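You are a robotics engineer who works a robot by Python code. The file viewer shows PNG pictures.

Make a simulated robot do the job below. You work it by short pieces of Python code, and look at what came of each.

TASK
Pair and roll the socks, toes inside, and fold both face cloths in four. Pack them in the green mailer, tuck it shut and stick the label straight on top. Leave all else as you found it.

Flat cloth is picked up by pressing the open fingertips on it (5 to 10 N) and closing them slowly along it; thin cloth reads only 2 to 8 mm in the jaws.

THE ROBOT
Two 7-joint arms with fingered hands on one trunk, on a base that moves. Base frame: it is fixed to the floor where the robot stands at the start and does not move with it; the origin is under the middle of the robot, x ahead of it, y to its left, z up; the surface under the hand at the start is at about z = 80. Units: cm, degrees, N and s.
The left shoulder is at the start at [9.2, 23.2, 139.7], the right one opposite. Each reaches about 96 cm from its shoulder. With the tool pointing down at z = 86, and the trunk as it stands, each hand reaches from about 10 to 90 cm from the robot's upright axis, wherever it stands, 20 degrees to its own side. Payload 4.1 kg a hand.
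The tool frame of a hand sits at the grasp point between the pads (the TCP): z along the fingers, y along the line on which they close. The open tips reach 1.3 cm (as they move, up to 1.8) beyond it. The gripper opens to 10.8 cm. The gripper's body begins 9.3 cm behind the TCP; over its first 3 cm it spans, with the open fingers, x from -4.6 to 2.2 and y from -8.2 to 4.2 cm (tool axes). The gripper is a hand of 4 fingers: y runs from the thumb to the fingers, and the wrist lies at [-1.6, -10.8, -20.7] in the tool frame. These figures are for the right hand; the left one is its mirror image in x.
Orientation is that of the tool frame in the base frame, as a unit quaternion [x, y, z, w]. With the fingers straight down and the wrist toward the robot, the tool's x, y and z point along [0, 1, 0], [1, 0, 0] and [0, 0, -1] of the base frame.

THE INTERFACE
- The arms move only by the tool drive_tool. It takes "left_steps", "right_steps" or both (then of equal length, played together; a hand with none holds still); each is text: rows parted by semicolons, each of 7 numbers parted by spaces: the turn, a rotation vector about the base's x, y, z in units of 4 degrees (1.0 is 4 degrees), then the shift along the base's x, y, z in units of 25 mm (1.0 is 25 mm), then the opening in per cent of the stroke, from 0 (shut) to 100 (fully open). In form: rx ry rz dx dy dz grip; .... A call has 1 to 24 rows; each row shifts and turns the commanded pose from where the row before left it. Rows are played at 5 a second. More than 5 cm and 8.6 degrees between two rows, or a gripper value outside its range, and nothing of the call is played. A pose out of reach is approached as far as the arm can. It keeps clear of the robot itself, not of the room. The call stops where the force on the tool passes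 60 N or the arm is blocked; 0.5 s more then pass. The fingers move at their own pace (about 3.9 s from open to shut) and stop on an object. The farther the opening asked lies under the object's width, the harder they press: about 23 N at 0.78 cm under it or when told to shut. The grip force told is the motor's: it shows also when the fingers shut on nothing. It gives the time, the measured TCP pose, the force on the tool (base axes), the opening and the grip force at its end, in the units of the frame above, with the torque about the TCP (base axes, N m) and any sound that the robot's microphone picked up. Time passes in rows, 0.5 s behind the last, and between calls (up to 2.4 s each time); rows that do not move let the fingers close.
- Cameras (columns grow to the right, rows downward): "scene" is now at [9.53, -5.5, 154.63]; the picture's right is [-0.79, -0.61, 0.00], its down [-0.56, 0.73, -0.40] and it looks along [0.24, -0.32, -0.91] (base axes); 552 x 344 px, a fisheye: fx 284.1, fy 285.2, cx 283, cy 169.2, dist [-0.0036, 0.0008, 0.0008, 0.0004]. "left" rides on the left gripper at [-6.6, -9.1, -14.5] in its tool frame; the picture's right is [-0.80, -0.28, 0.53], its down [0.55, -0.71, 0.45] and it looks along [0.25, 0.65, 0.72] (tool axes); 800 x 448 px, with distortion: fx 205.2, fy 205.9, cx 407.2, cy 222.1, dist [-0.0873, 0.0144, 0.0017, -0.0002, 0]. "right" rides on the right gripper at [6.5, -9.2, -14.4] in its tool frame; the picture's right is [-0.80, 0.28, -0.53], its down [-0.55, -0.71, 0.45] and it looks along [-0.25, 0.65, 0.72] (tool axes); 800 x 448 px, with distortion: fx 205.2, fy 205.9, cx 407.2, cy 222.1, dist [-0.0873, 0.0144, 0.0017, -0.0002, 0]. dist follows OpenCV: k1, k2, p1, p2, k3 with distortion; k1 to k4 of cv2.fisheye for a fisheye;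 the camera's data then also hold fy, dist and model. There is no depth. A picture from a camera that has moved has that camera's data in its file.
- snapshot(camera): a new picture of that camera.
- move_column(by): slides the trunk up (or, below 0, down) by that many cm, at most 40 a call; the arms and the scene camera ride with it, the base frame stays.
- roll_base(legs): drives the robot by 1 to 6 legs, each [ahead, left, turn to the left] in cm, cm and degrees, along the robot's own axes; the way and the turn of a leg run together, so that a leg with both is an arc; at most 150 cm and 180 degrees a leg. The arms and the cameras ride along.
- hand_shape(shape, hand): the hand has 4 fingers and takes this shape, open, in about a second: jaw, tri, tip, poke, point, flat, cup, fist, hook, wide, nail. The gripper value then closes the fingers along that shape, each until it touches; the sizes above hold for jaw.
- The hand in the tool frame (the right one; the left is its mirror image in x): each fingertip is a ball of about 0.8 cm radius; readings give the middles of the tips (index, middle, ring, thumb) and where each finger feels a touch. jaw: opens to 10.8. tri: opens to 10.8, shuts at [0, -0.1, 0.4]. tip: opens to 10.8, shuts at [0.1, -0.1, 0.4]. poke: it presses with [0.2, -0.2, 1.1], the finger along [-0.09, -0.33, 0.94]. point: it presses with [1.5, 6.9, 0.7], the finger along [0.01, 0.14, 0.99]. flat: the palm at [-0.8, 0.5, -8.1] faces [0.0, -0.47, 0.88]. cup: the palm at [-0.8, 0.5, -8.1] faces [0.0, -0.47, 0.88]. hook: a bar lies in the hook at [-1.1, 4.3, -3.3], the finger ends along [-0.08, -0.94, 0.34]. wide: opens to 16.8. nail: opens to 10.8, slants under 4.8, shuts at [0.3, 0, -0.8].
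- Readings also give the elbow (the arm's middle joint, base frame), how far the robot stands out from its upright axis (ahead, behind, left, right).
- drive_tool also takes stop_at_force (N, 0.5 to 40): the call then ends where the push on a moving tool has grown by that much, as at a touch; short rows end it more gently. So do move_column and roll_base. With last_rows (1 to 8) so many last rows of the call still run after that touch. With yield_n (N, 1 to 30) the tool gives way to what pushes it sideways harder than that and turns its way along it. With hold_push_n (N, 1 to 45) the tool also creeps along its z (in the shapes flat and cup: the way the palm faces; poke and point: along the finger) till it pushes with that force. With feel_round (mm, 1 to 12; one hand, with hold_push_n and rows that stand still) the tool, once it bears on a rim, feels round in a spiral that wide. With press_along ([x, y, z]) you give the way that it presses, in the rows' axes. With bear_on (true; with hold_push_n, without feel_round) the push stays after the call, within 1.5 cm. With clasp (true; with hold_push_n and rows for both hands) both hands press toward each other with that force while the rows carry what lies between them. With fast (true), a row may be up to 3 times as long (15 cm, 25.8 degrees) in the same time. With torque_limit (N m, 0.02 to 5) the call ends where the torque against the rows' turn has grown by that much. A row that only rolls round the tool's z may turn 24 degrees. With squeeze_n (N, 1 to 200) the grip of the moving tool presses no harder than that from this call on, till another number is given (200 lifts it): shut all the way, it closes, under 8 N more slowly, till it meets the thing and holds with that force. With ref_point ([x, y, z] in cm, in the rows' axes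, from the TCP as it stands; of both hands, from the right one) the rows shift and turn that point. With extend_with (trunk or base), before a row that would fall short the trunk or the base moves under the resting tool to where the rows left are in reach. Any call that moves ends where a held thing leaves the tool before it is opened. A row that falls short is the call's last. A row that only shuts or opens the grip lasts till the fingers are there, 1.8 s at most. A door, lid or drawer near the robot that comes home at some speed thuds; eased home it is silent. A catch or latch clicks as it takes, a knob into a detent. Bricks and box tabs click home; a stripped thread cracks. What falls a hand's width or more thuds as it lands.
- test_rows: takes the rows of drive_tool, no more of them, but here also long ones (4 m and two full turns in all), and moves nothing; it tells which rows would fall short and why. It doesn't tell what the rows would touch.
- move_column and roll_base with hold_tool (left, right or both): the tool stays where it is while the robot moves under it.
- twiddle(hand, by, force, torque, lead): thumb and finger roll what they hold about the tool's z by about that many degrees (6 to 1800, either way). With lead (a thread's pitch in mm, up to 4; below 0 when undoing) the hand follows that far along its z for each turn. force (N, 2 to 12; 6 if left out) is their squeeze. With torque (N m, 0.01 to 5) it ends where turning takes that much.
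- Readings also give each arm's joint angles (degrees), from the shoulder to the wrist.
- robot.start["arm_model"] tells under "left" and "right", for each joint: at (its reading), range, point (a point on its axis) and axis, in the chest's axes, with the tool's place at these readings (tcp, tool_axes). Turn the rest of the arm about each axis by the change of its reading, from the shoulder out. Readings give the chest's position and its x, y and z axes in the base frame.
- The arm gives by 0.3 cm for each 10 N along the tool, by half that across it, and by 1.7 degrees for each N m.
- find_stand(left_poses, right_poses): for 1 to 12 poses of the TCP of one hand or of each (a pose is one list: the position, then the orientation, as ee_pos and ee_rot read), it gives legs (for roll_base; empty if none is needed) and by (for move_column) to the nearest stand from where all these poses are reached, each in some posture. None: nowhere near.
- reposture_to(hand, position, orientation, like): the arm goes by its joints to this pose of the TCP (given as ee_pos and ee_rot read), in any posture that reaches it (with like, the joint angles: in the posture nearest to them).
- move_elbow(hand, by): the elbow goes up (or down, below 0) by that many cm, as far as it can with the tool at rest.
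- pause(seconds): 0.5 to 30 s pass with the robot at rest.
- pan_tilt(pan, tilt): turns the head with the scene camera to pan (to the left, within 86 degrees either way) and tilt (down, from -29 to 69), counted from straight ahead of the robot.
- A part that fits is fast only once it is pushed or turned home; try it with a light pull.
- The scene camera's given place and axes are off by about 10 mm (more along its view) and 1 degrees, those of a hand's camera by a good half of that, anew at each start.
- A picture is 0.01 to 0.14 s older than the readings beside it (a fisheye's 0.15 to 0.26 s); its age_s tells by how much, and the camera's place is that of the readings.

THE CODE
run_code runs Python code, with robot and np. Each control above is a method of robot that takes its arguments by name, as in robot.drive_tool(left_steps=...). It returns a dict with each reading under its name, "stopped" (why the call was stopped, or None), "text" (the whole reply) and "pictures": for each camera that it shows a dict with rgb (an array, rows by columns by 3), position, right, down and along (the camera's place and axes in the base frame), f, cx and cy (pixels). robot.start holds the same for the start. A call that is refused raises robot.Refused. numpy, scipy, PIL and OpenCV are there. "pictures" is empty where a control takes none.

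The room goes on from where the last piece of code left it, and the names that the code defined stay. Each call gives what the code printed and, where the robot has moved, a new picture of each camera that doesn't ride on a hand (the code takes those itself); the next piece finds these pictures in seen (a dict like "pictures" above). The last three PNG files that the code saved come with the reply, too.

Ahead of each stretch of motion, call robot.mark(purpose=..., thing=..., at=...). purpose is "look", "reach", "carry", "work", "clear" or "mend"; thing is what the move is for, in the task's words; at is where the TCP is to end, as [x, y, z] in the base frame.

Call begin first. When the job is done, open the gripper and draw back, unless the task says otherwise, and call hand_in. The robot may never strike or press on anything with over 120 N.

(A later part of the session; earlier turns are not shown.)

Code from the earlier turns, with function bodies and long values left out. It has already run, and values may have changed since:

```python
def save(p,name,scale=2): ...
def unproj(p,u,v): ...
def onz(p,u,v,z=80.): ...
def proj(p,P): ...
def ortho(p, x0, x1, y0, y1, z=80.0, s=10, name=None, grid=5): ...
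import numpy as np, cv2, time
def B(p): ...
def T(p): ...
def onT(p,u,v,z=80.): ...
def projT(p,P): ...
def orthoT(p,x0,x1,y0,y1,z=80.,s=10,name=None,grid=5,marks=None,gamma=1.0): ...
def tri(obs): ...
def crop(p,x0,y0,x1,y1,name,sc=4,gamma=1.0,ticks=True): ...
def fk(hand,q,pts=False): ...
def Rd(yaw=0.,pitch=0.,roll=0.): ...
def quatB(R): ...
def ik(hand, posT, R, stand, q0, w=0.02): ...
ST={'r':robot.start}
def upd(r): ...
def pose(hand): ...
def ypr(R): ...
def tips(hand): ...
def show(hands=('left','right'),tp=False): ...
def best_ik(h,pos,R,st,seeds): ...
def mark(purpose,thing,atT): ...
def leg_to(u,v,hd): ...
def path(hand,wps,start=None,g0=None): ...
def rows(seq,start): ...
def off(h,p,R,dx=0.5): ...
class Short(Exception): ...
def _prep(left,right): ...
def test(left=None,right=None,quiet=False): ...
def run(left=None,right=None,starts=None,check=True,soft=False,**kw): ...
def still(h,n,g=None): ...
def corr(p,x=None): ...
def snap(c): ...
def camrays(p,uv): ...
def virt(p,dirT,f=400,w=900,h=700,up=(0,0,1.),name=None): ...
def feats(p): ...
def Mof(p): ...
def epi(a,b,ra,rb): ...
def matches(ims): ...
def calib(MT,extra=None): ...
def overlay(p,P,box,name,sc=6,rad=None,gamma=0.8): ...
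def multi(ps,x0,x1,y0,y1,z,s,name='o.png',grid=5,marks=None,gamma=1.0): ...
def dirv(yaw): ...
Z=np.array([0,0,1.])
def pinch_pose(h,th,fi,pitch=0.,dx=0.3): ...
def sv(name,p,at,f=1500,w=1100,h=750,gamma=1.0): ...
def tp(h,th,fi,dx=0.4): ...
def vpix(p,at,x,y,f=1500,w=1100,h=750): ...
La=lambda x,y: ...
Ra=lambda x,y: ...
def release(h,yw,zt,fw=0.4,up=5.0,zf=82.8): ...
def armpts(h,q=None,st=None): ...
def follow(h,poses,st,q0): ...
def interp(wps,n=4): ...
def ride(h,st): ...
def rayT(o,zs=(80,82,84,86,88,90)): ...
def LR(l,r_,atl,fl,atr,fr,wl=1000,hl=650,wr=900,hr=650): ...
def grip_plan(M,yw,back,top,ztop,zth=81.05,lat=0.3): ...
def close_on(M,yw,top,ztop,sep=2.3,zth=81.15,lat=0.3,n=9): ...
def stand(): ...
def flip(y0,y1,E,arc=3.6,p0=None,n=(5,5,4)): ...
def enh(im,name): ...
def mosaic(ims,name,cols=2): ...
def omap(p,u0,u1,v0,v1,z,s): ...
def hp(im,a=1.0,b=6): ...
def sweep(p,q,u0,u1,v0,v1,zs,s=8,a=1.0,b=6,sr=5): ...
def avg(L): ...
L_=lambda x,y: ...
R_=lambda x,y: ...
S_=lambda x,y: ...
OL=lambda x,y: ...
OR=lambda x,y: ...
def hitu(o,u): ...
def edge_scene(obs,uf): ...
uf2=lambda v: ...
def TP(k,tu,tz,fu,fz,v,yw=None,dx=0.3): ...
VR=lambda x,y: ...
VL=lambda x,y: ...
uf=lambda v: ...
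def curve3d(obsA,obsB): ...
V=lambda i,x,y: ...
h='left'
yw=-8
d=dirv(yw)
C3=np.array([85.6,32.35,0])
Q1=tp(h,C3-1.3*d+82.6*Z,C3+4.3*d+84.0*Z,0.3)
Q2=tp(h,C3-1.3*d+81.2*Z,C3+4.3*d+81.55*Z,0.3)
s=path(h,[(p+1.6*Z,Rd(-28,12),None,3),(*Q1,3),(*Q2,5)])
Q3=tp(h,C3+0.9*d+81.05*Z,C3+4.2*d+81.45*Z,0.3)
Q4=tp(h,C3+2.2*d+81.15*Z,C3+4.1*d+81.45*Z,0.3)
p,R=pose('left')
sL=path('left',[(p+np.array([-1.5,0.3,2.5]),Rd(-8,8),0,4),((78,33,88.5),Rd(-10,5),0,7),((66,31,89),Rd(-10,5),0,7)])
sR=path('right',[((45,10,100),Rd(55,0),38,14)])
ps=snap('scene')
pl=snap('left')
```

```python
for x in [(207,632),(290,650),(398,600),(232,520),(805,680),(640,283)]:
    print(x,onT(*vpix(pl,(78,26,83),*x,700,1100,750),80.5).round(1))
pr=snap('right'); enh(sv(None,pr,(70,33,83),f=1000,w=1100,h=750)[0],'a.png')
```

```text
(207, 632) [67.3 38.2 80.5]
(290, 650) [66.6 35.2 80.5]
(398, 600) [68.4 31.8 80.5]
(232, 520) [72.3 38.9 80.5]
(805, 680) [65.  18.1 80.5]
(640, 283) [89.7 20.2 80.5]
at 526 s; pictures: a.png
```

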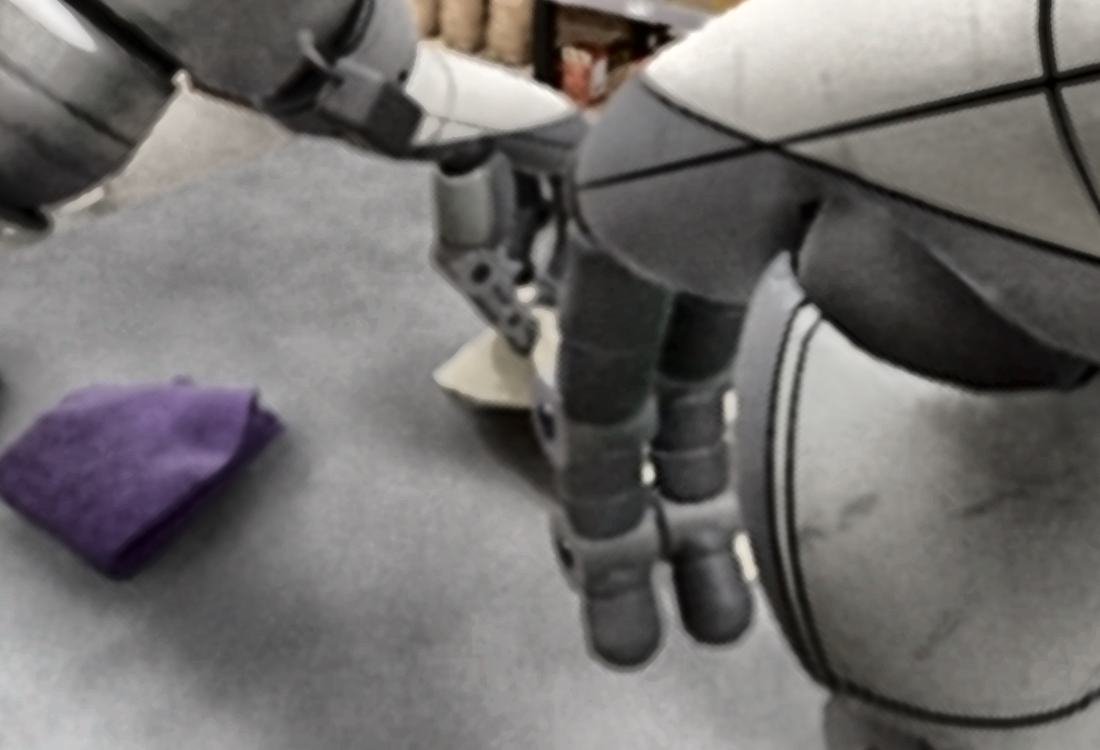

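```python
mark('carry','cream face cloth',(38,28,88))
r=upd(robot.roll_base(legs=[leg_to(-4.3,23.8,0)])); show()
sL=path('left',[((38.0,28.0,88),Rd(-10,5),0,10)])
sR=path('right',[((36,9,96),Rd(35,0),40,10)])
r=run(left=sL,right=sR,soft=True); show()
ps=snap('scene'); pl=snap('left'); pr=snap('right')
orthoT(ps,25,75,0,55,80.5,17,'a.png'); enh(sv(None,pl,(46,22,82),f=600,w=1100,h=750)[0],'b.png'); enh(sv(None,pr,(46,24,82),f=650,w=1100,h=750)[0],'c.png')
```

```text
t 527.5 stopped None stand [ -3.75  23.25   0.1  137.91]
  left [52.91 26.06 88.9 ] ypr [-10.6   4.9  -0.4] F [-1.  -0.3 -0.1] w 0.5 gf 23.4 q [ 48.  33. -89. 104.   4. -68.  93.]
  right [31.78  5.32 99.99] ypr [54.5  0.  -0.3] F [ 0.1  0.9 -0.8] w 3.97 gf 0.1 q [  57.   77. -113.  144.   -5.  -38.   68.]
t 531.1 stopped None stand [ -3.79  23.29   0.1  137.89]
  left [38.06 28.02 87.99] ypr [-9.9  5.   0.1] F [-0.6  0.6 -0.5] w 0.5 gf 23.3 q [ 36.  36. -96. 120. -12. -83.  98.]
  right [35.91  9.08 95.97] ypr [35.  -0.1  0.1] F [-0.9 -0.2 -0.1] w 4.14 gf 0.0 q [  50.   63. -105.  138.   -5.  -57.   84.]
   * left joints allow a turn about the tool's z of: [240.0, -80.0]
   * right joints allow a turn about the tool's z of: [60.0, -240.0]
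at 531 s; pictures: scene, a.png, b.png, c.png
```

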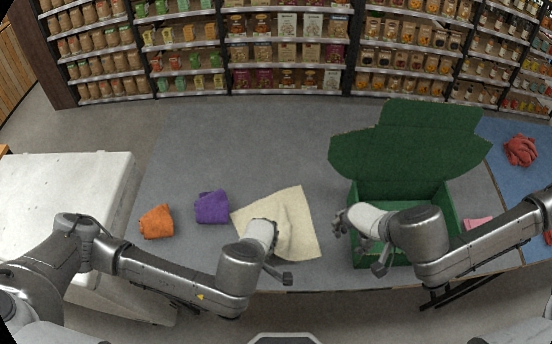

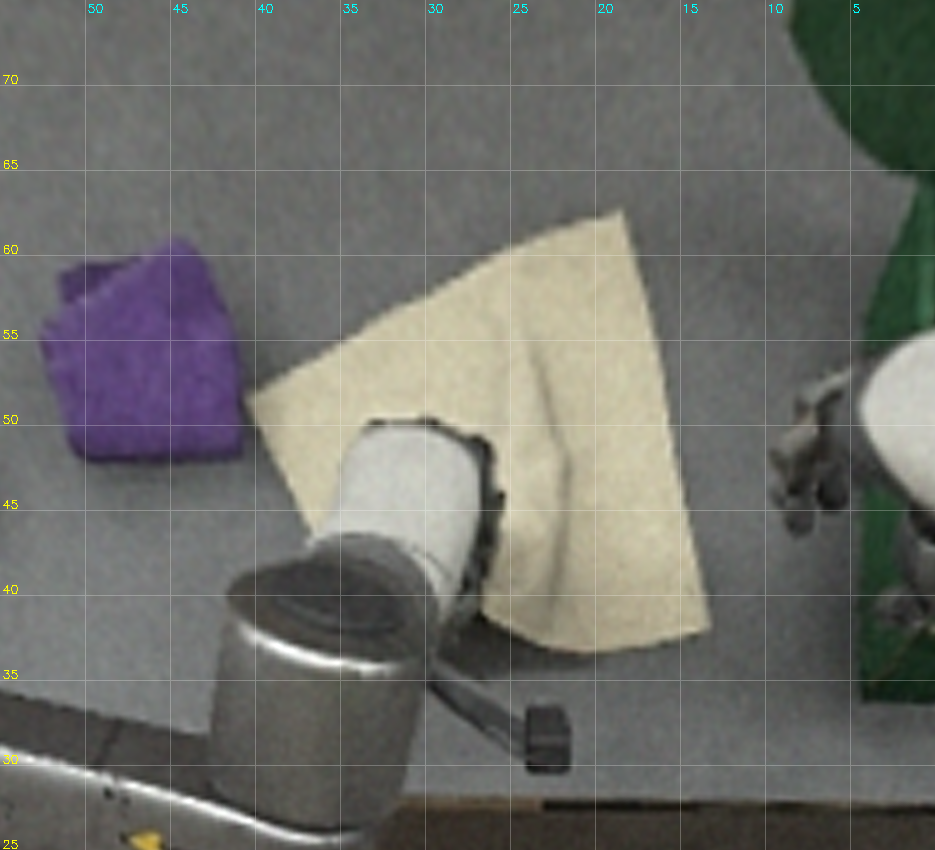

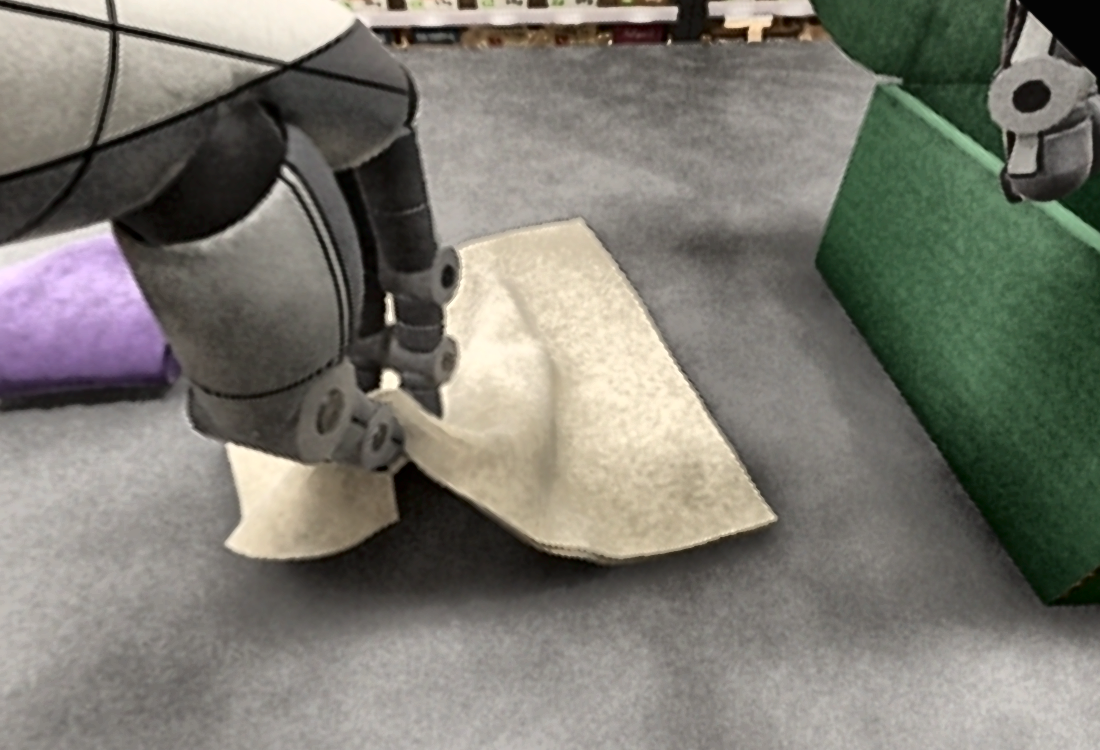

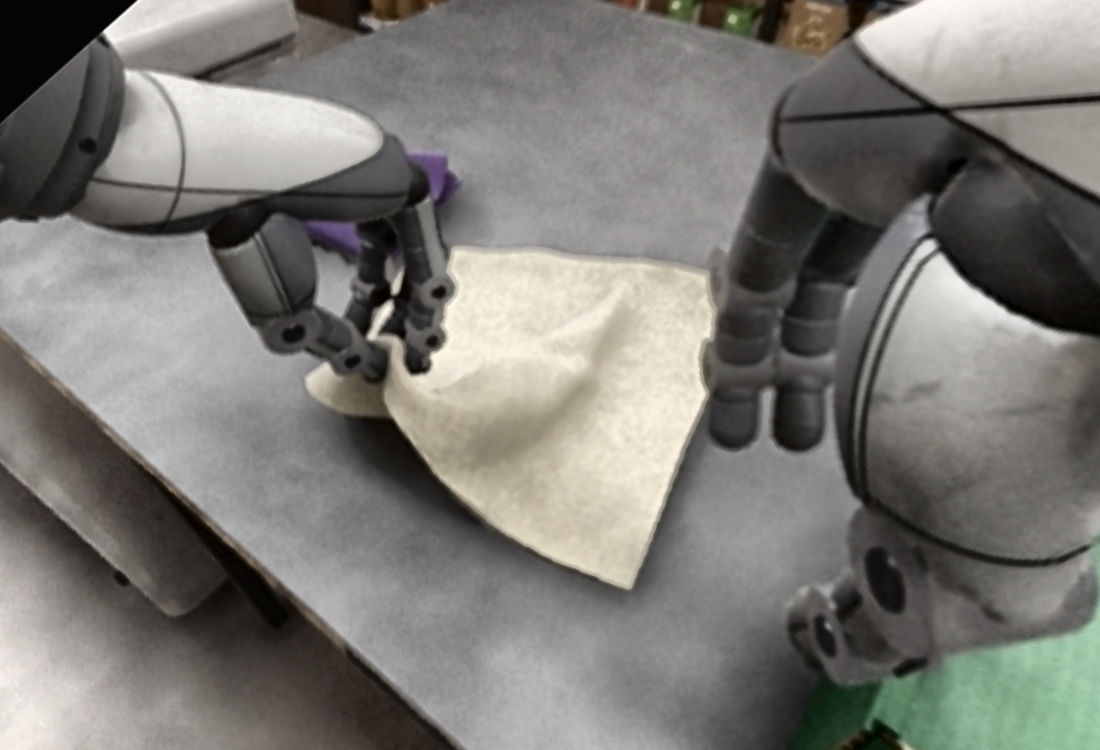

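```python
mark('work','spread the cream face cloth',(38.5,16,84))
h='right'; yw=14; d=dirv(yw); e0=np.array([37.3,15.6,0])
Q1=tp(h,e0-1.3*d+84.0*Z,e0+4.7*d+84.3*Z,0.3)
sL=path('left',[((35.5,32.5,87),Rd(0,5),0,5),((34.0,35.3,84.3),Rd(2,8),0,7)])
sR=path('right',[((37.5,14,93),Rd(22,2),42,5),(*Q1,7)])
r=run(left=sL,right=sR,soft=True); show(tp=True)
ps=snap('scene'); pl=snap('left'); pr=snap('right')
orthoT(pr,25,68,5,48,80.3,20,'a.png'); enh(sv(None,pl,(44,26,81),f=600,w=1100,h=750)[0],'b.png'); enh(sv(None,pr,(44,24,81),f=600,w=1100,h=750)[0],'c.png')
```

```text
t 534.9 stopped None stand [ -3.83  23.38   0.1  137.92]
  left [33.96 35.33 84.3 ] ypr [ 1.9  8.2 -0.2] F [ 0.5  0.6 -0.1] w 0.5 gf 22.9 q [ 26.  41. -98. 119. -24. -86. 109.]
    tips [[35.02, 34.21, 84.04], [35.18, 36.29, 83.93], [34.41, 38.14, 84.26], [33.52, 35.18, 84.1]]
  right [38.96 16.19 84.55] ypr [14.   2.8 -0.1] F [-0.4 -0.3 -1.2] w 4.38 gf 0.1 q [  40.   40. -101.  116.  -11.  -72.  101.]
    tips [[41.66, 17.82, 84.3], [42.09, 15.9, 84.18], [42.63, 14.26, 84.74], [36.06, 15.09, 84.09]]
   * left joints allow a turn about the tool's z of: [280.0, -60.0]
   * right joints allow a turn about the tool's z of: [60.0, -260.0]
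at 535 s; pictures: scene, a.png, b.png, c.png
```

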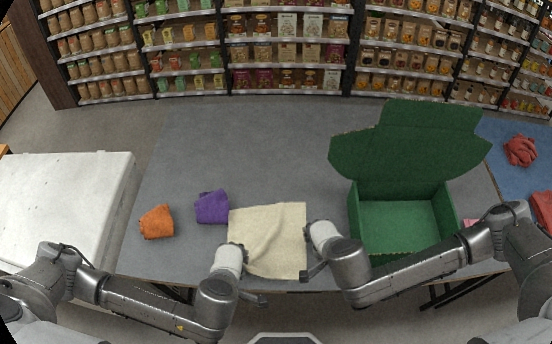

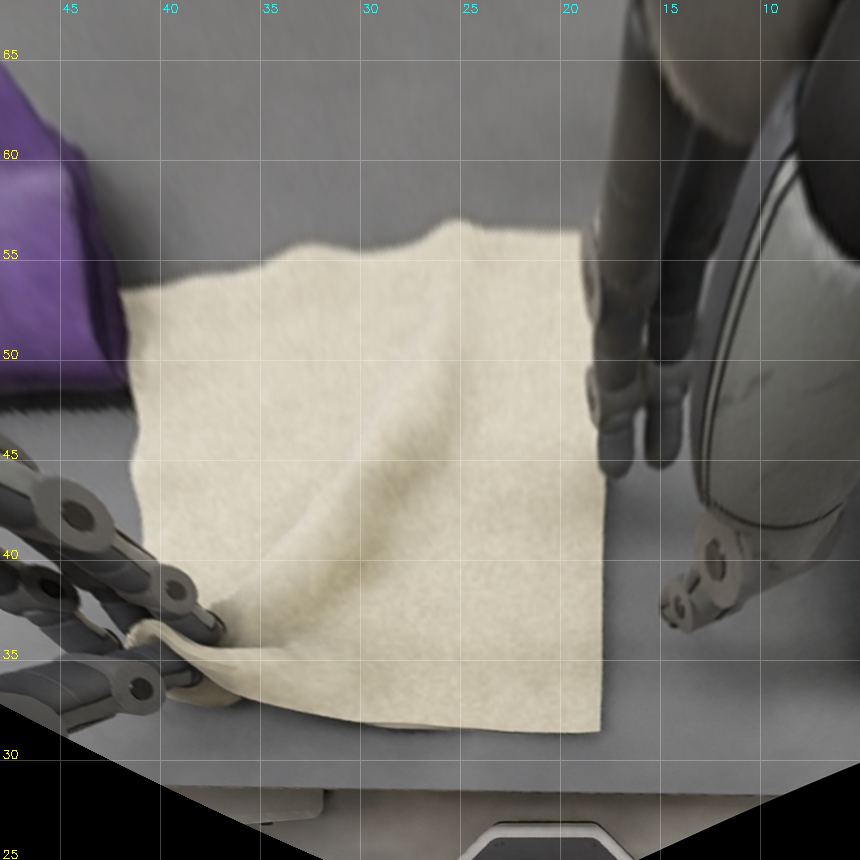

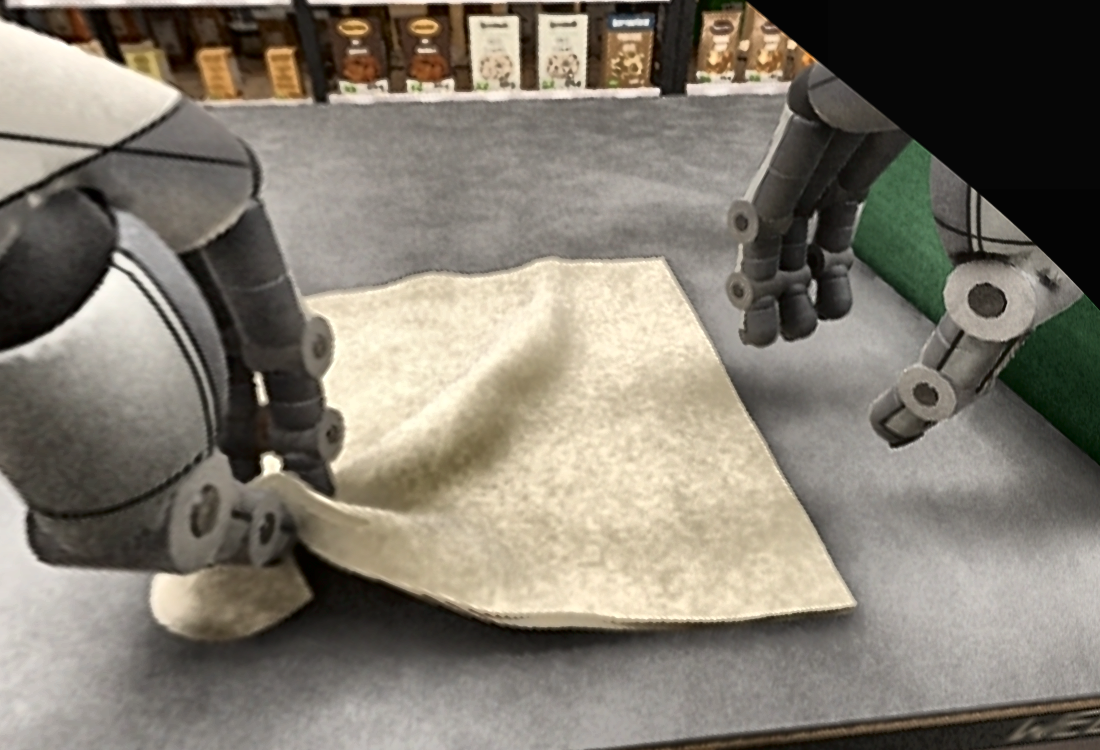

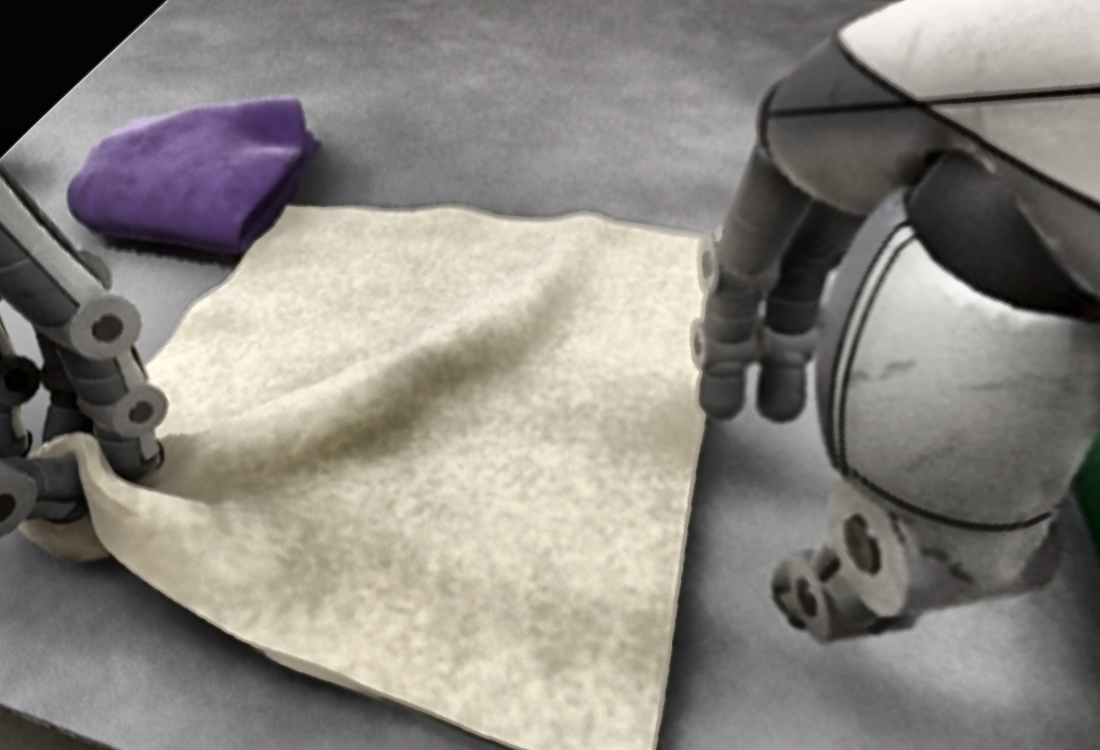

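```python
h='right'; yw=16; d=dirv(yw); e0=np.array([31.5,20.2,0])
Q1=tp(h,e0-1.3*d+83.0*Z,e0+4.7*d+83.3*Z,0.3); Q2=tp(h,e0-1.25*d+81.25*Z,e0+4.7*d+81.5*Z,0.3)
sL=path('left',[((34.0,35.6,84.6),Rd(-16,8),0,6)])
sR=path(h,[(*Q1,7),(*Q2,4)])
r=run(left=sL,right=sR,soft=True); show(tp=True)
r=run(right=still(h,6),check=False,hold_push_n=7); show((h,),tp=True)
p=pose(h)[0]
r=run(right=path(h,[(p+1.6*d,Rd(yw,10),0,15),(None,None,0,2)]),check=False,hold_push_n=7); show((h,),tp=True)
pl=snap('left'); pr=snap('right')
enh(sv(None,pr,(36,24,81),f=800,w=1000,h=700)[0],'a.png'); enh(sv(None,pl,(36,26,81),f=700,w=1000,h=700)[0],'b.png')
```

```text
t 538.3 stopped None stand [ -3.84  23.43   0.1  137.93]
  left [33.92 35.5  84.6 ] ypr [-15.7   7.9  -0. ] F [-0.9  0.  -0.3] w 0.5 gf 22.8 q [  32.   48. -103.  120.  -27.  -70.  103.]
    tips [[34.59, 34.12, 84.33], [35.28, 36.02, 84.38], [35.2, 38.04, 84.56], [33.45, 35.49, 84.41]]
  right [33.01 20.92 81.79] ypr [15.9  2.4  0. ] F [-0.7  0.3  0.3] w 4.38 gf 0.1 q [  35.   32. -105.  113.  -15.  -78.  102.]
    tips [[35.66, 22.64, 81.53], [36.16, 20.73, 81.41], [36.75, 19.11, 81.96], [30.15, 19.72, 81.35]]
   * left joints allow a turn about the tool's z of: [270.0, -60.0]
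   * right joints allow a turn about the tool's z of: [60.0, -230.0]
t 540.0 stopped None stand [ -3.91  23.44   0.1  137.94]
  right [33.07 21.02 81.38] ypr [15.9  2.4  0. ] F [-1.2  0.1  7. ] w 4.58 gf 0.1 q [  35.   32. -104.  112.  -15.  -77.  102.]
    tips [[35.72, 22.73, 81.12], [36.19, 21.0, 81.01], [36.81, 19.2, 81.55], [30.37, 19.95, 80.89]]
   * left_mean force: [-0.45, 0.41, -0.06]
   * right_mean force: [-0.69, 0.43, 5.58]
   * right_touch: [-, -, -, [0.07, -3.44, 1.35]]
   * right joints allow a turn about the tool's z of: [60.0, -240.0]
t 543.9 stopped None stand [ -3.98  23.43   0.1  137.94]
  right [34.61 21.59 81.14] ypr [16.1 10.2  0. ] F [-4.2 -1.2  7.4] w 1.1 gf 23.1 q [  33.   31. -105.  108.  -25.  -75.  105.]
    tips [[35.6, 22.77, 81.11], [36.07, 20.94, 81.08], [36.21, 19.11, 81.3], [34.05, 21.58, 81.12]]
   * left_mean force: [-1.04, 0.06, -0.77]
   * right_mean force: [-4.12, 0.68, 6.86]
   * right_touch: [-, -, -, [0.58, -0.85, 0.96]]
   * right joints allow a turn about the tool's z of: [60.0, -240.0]
at 544 s; pictures: scene, a.png, b.png
```

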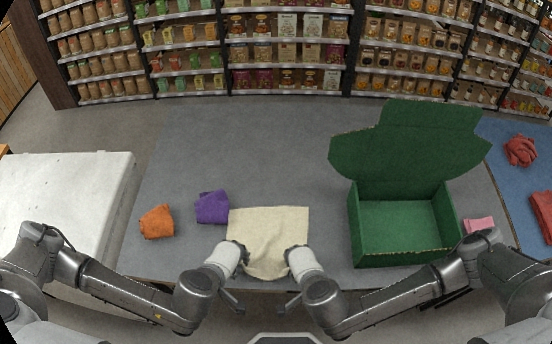

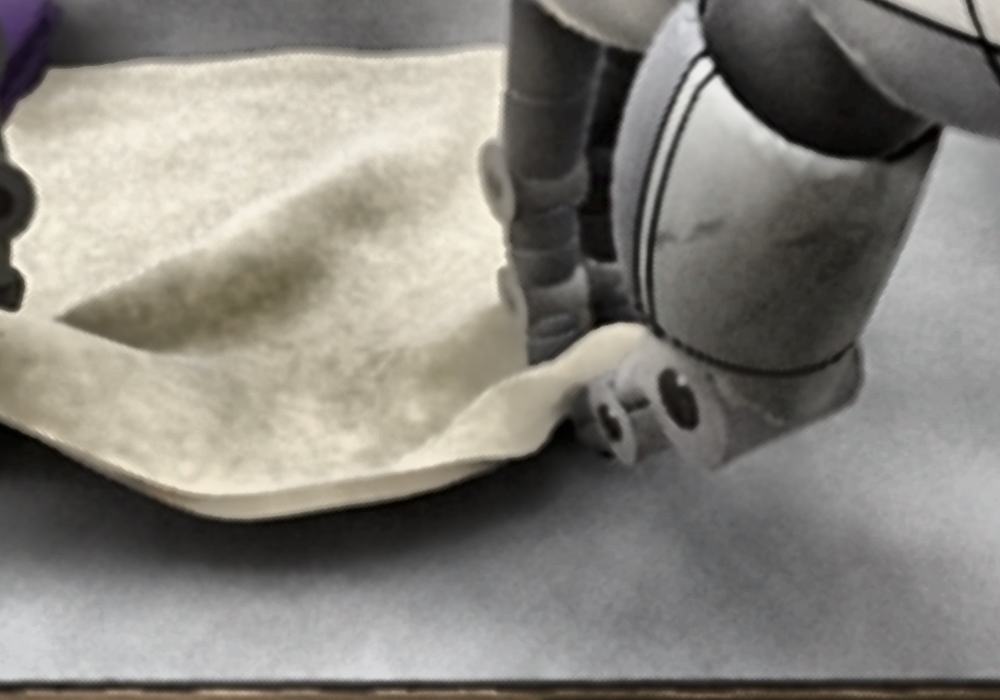

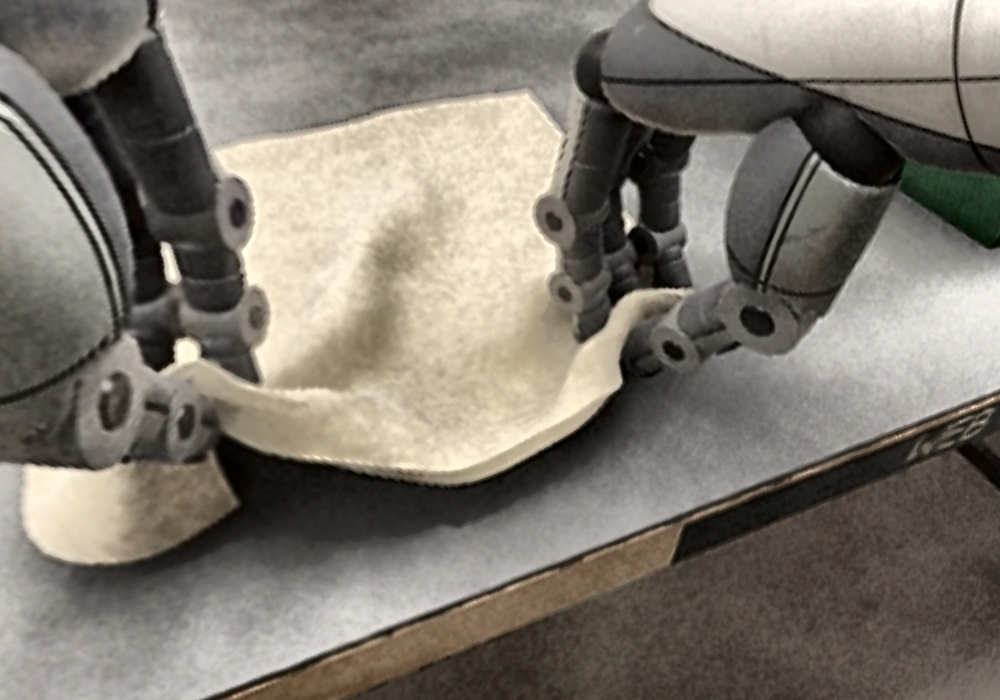

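```python
mark('work','fold the cream face cloth',(38.5,15,97))
sL=path('left',[((34.5,35.5,87),Rd(-14,4),0,4),((37,34.8,93),Rd(-10,-3),0,5),((38.5,34.5,97),Rd(-8,-5),0,4)])
sR=path('right',[((35,20.5,84.5),Rd(14,4),0,4),((37,16.5,92.5),Rd(10,-3),0,5),((38.5,15.2,97),Rd(8,-5),0,4)])
r=run(left=sL,right=sR,soft=True); show()
pl=snap('left'); pr=snap('right'); ps=snap('scene')
enh(sv(None,pr,(40,27,88),f=600,w=1000,h=700)[0],'a.png'); enh(sv(None,pl,(40,23,88),f=600,w=1000,h=700)[0],'b.png'); orthoT(ps,25,65,5,48,80.3,20,'c.png')
```

```text
t 547.0 stopped None stand [ -3.73  23.39   0.1  137.86]
  left [38.43 33.69 97.24] ypr [-8.6 -4.9 -0.7] F [  0.2 -21.   -2.2] w 0.4 gf 23.0 q [ 48.  49. -92. 138.  11. -86.  98.]
  right [38.44 15.83 96.8 ] ypr [ 8.5 -5.   0.6] F [-0.5 22.9 -2.1] w 0.62 gf 23.2 q [ 46.  44. -90. 136.  11. -90.  97.]
   * left joints allow a turn about the tool's z of: [100.0, -60.0]
   * right joints allow a turn about the tool's z of: [30.0, -100.0]
at 547 s; pictures: scene, a.png, b.png, c.png
```

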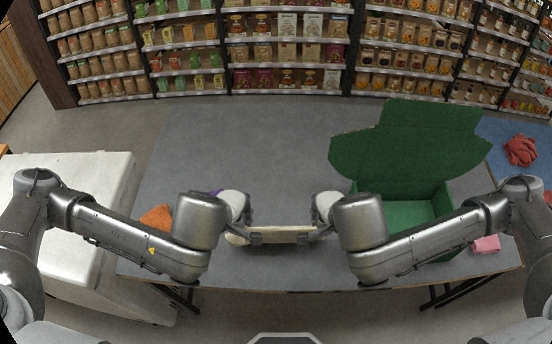

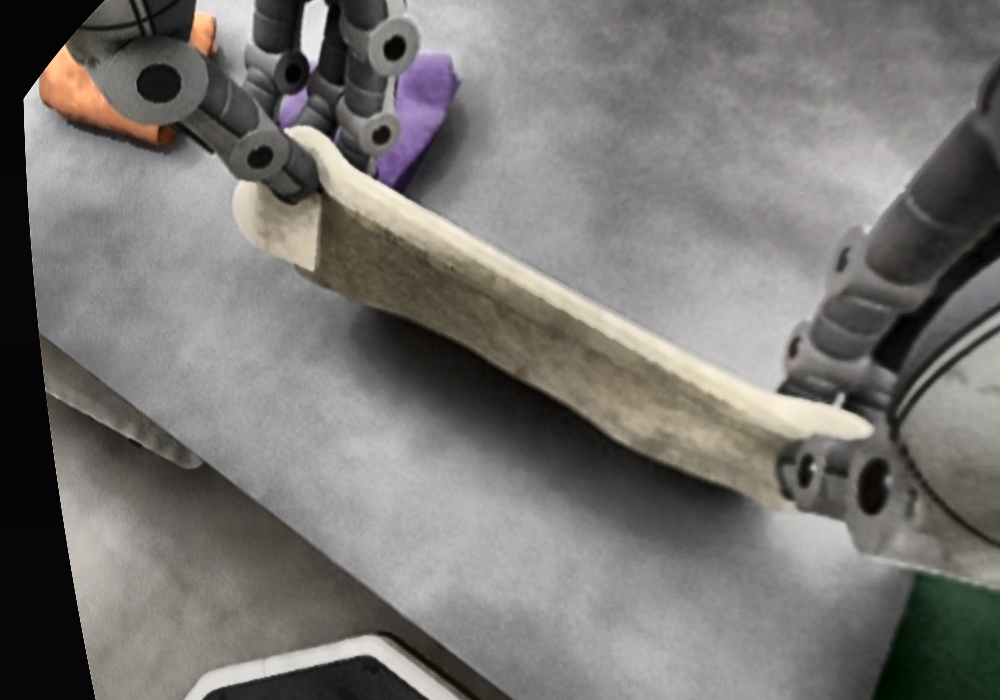

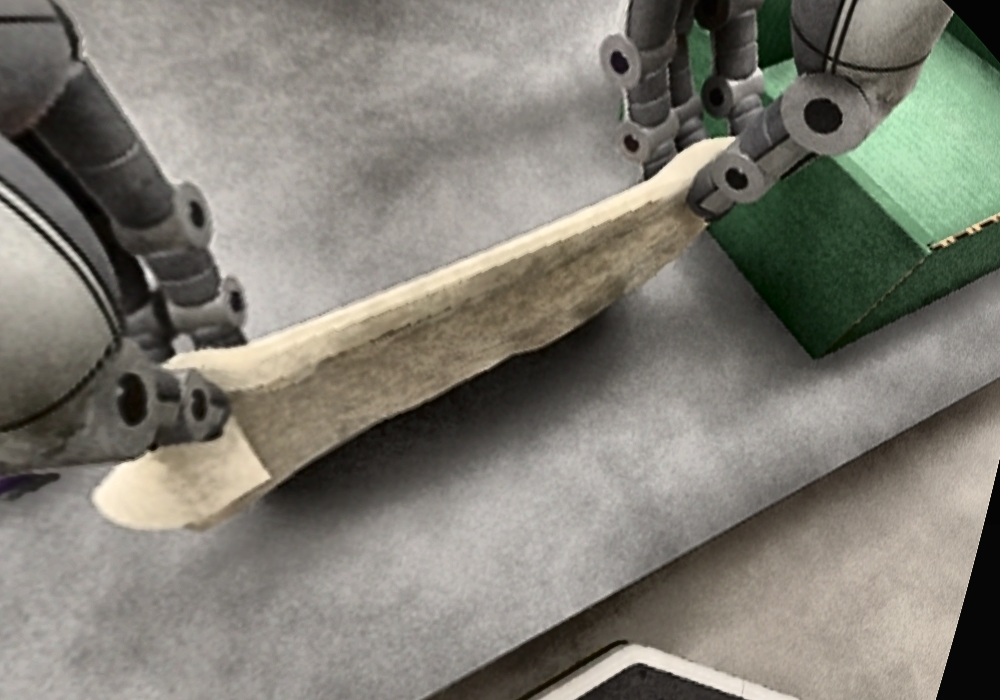

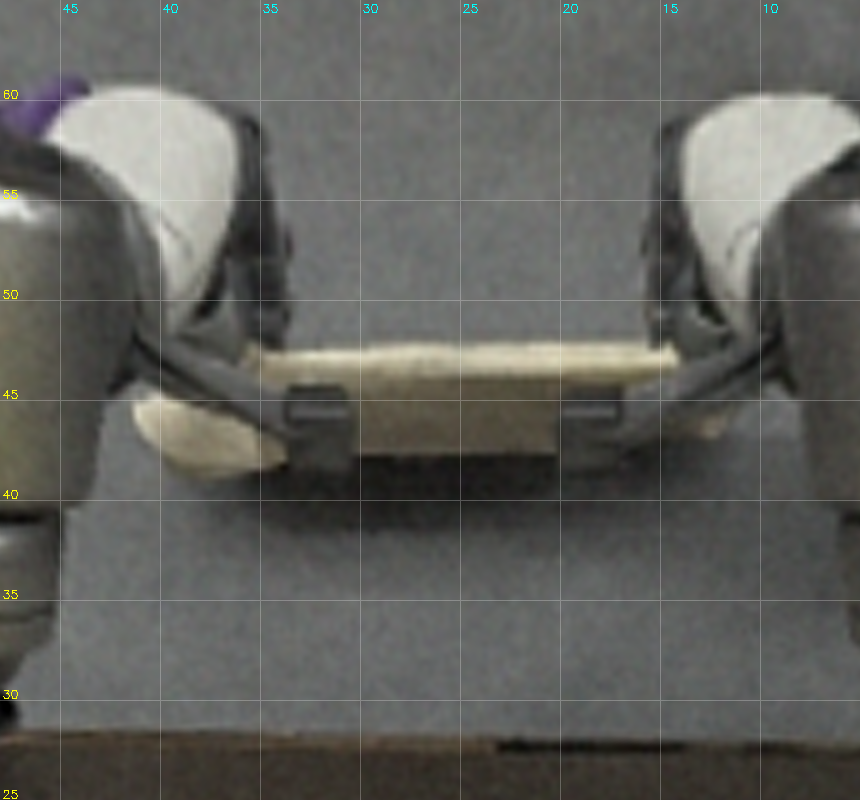

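```python
print(tri([vpix(pr,(40,27,88),315,268,600,1000,700),vpix(pl,(40,23,88),268,480,600,1000,700)]))
sL=path('left',[((38.3,33.3,96.8),Rd(-8,-5),0,2),((35.0,33.3,90.3),Rd(-8,-18),0,6)])
sR=path('right',[((38.3,16.1,96.6),Rd(8,-5),0,2),((35.0,16.1,90.3),Rd(8,-18),0,6)])
r=run(left=sL,right=sR,soft=True); show()
pl=snap('left'); pr=snap('right'); ps=snap('scene')
enh(sv(None,pr,(40,27,85),f=600,w=1000,h=700)[0],'a.png'); enh(sv(None,pl,(40,23,85),f=600,w=1000,h=700)[0],'b.png'); orthoT(ps,25,65,5,48,80.3,20,'c.png')
```

```text
(array([36.78, 33.14, 93.47]), [0.05, 0.05])
t 549.6 stopped None stand [ -3.75  23.39   0.1  137.9 ]
  left [35.12 33.41 90.33] ypr [ -8.2 -18.    0.1] F [ -0.6 -15.2   0.5] w 0.24 gf 23.1 q [ 46.  45. -94. 131.  22. -82.  96.]
  right [35.08 15.88 90.31] ypr [  7.8 -18.4  -0.3] F [ 0.7 16.8 -1.7] w 0.56 gf 22.9 q [ 44.  41. -90. 130.  22. -86.  95.]
   * left joints allow a turn about the tool's z of: [80.0, -60.0]
   * right joints allow a turn about the tool's z of: [60.0, -80.0]
at 550 s; pictures: scene, a.png, b.png, c.png
```

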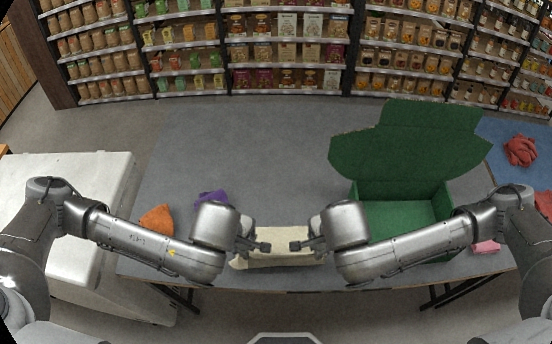

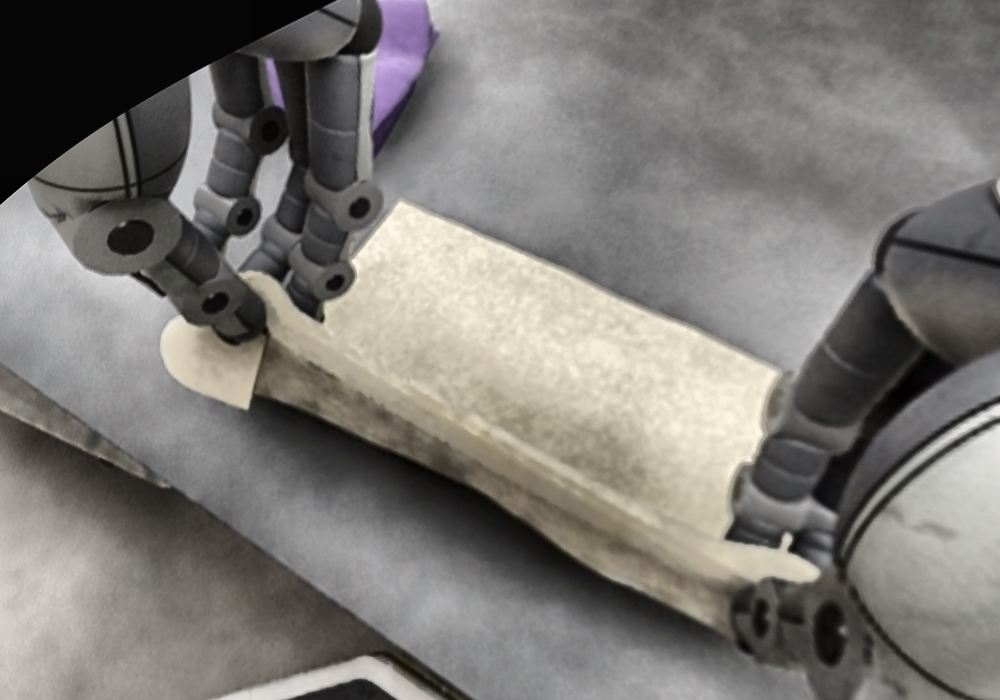

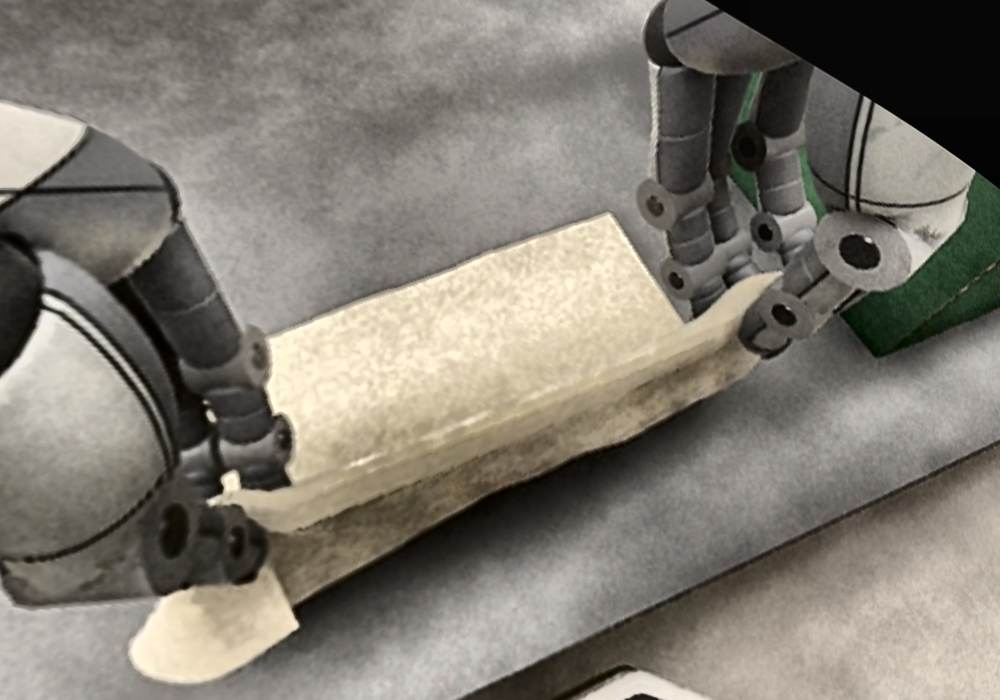

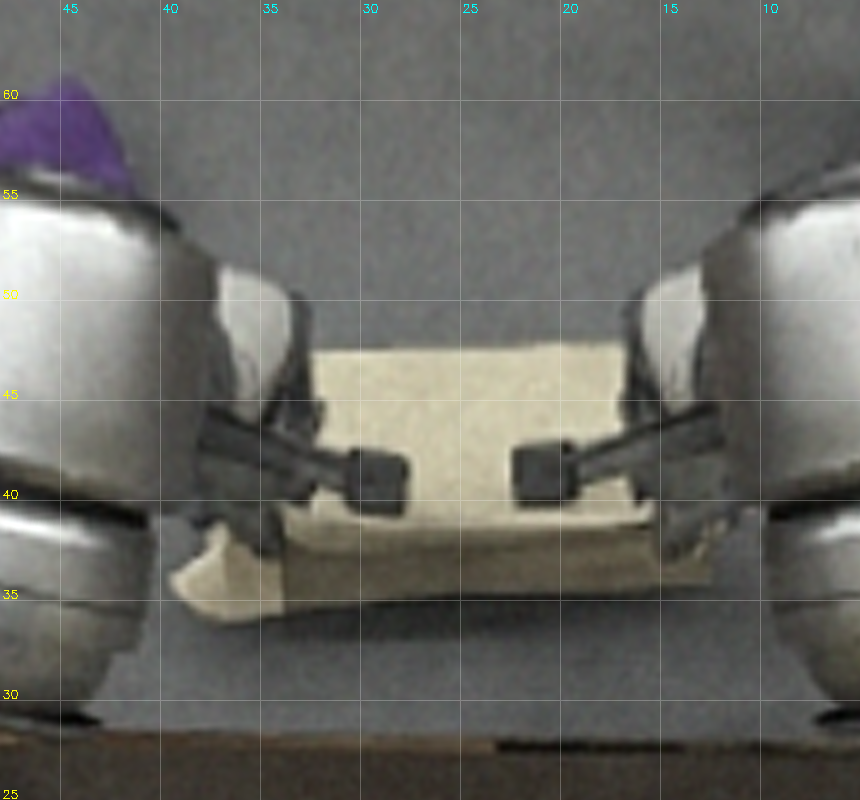

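```python
FL=onT(*vpix(pr,(40,27,85),400,200,600,1000,700),80.3); FR=onT(*vpix(pl,(40,23,85),608,213,600,1000,700),80.3); print(FL,FR)
YW={'left':-8,'right':8}
bl,br=pose('left')[0],pose('right')[0]
dv=(FL[1]+FR[1])/2-25.0; print('dv',dv)
E={'left':np.array([FL[0]-3.4,bl[1]-0.9+dv,83.0]),'right':np.array([FR[0]-3.2,br[1]+0.9+dv,83.0])}; print(E)
S={}
for k in YW:
    b=pose(k)[0]; m=b+(E[k]-b)*np.array([0.62,1,0.3])
    S[k]=path(k,[(m,Rd(YW[k],-30),0,5),(E[k],Rd(YW[k],-34),0,6)])
st=stand(); q,e,a=ik('right',E['right'],Rd(8,-34),st,ST['r']['right_joint angles']); print(e,q.round(0),armpts('right',q,st)[0][3:].round(0).tolist())
test(left=S['left'],right=S['right'])
```

```text
[47.38 37.91 80.3 ] [48.05 12.68 80.3 ]
dv 0.29657995330358133
{'left': array([43.98, 32.81, 83.  ]), 'right': array([44.85, 17.07, 83.  ])}
0.0005759407619181597 [ 48.  31. -83.  97.  50. -73.  73.] [[33.0, -13.0, 117.0], [37.0, -4.0, 112.0], [48.0, 16.0, 106.0], [48.0, 16.0, 101.0]]
TEST(11 of 11 rows): every row is in reach
at 550 s; pictures: scene
```

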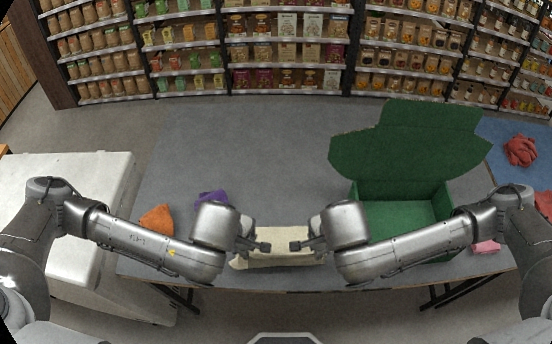

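```python
r=run(left=S['left'],right=S['right'],soft=True); show(tp=True)
pl=snap('left'); pr=snap('right'); ps=snap('scene')
enh(sv(None,pr,(42,29,82),f=700,w=1000,h=700)[0],'a.png'); enh(sv(None,pl,(42,21,82),f=700,w=1000,h=700)[0],'b.png'); orthoT(ps,28,56,5,45,81,24,'c.png')
```

```text
t 552.6 stopped None stand [ -3.6  23.4   0.1 137.9]
  left [44.02 33.25 82.87] ypr [ -8.  -33.9   0.5] F [ 0.3 -3.8 -1.3] w 0.14 gf 22.8 q [ 52.  36. -90. 102.  51. -68.  77.]
    tips [[44.59, 32.2, 81.75], [44.82, 34.02, 81.79], [44.6, 36.02, 82.6], [43.56, 33.08, 82.95]]
  right [44.95 16.66 82.99] ypr [  8.3 -34.1  -0.2] F [-1.   4.9 -0.9] w 0.54 gf 22.7 q [ 50.  32. -85.  98.  51. -72.  74.]
    tips [[45.65, 17.53, 81.95], [45.88, 15.85, 81.98], [45.8, 13.96, 82.68], [44.44, 16.73, 83.13]]
   * left joints allow a turn about the tool's z of: [120.0, -30.0]
   * right joints allow a turn about the tool's z of: [30.0, -110.0]
at 553 s; pictures: scene, a.png, b.png, c.png
```

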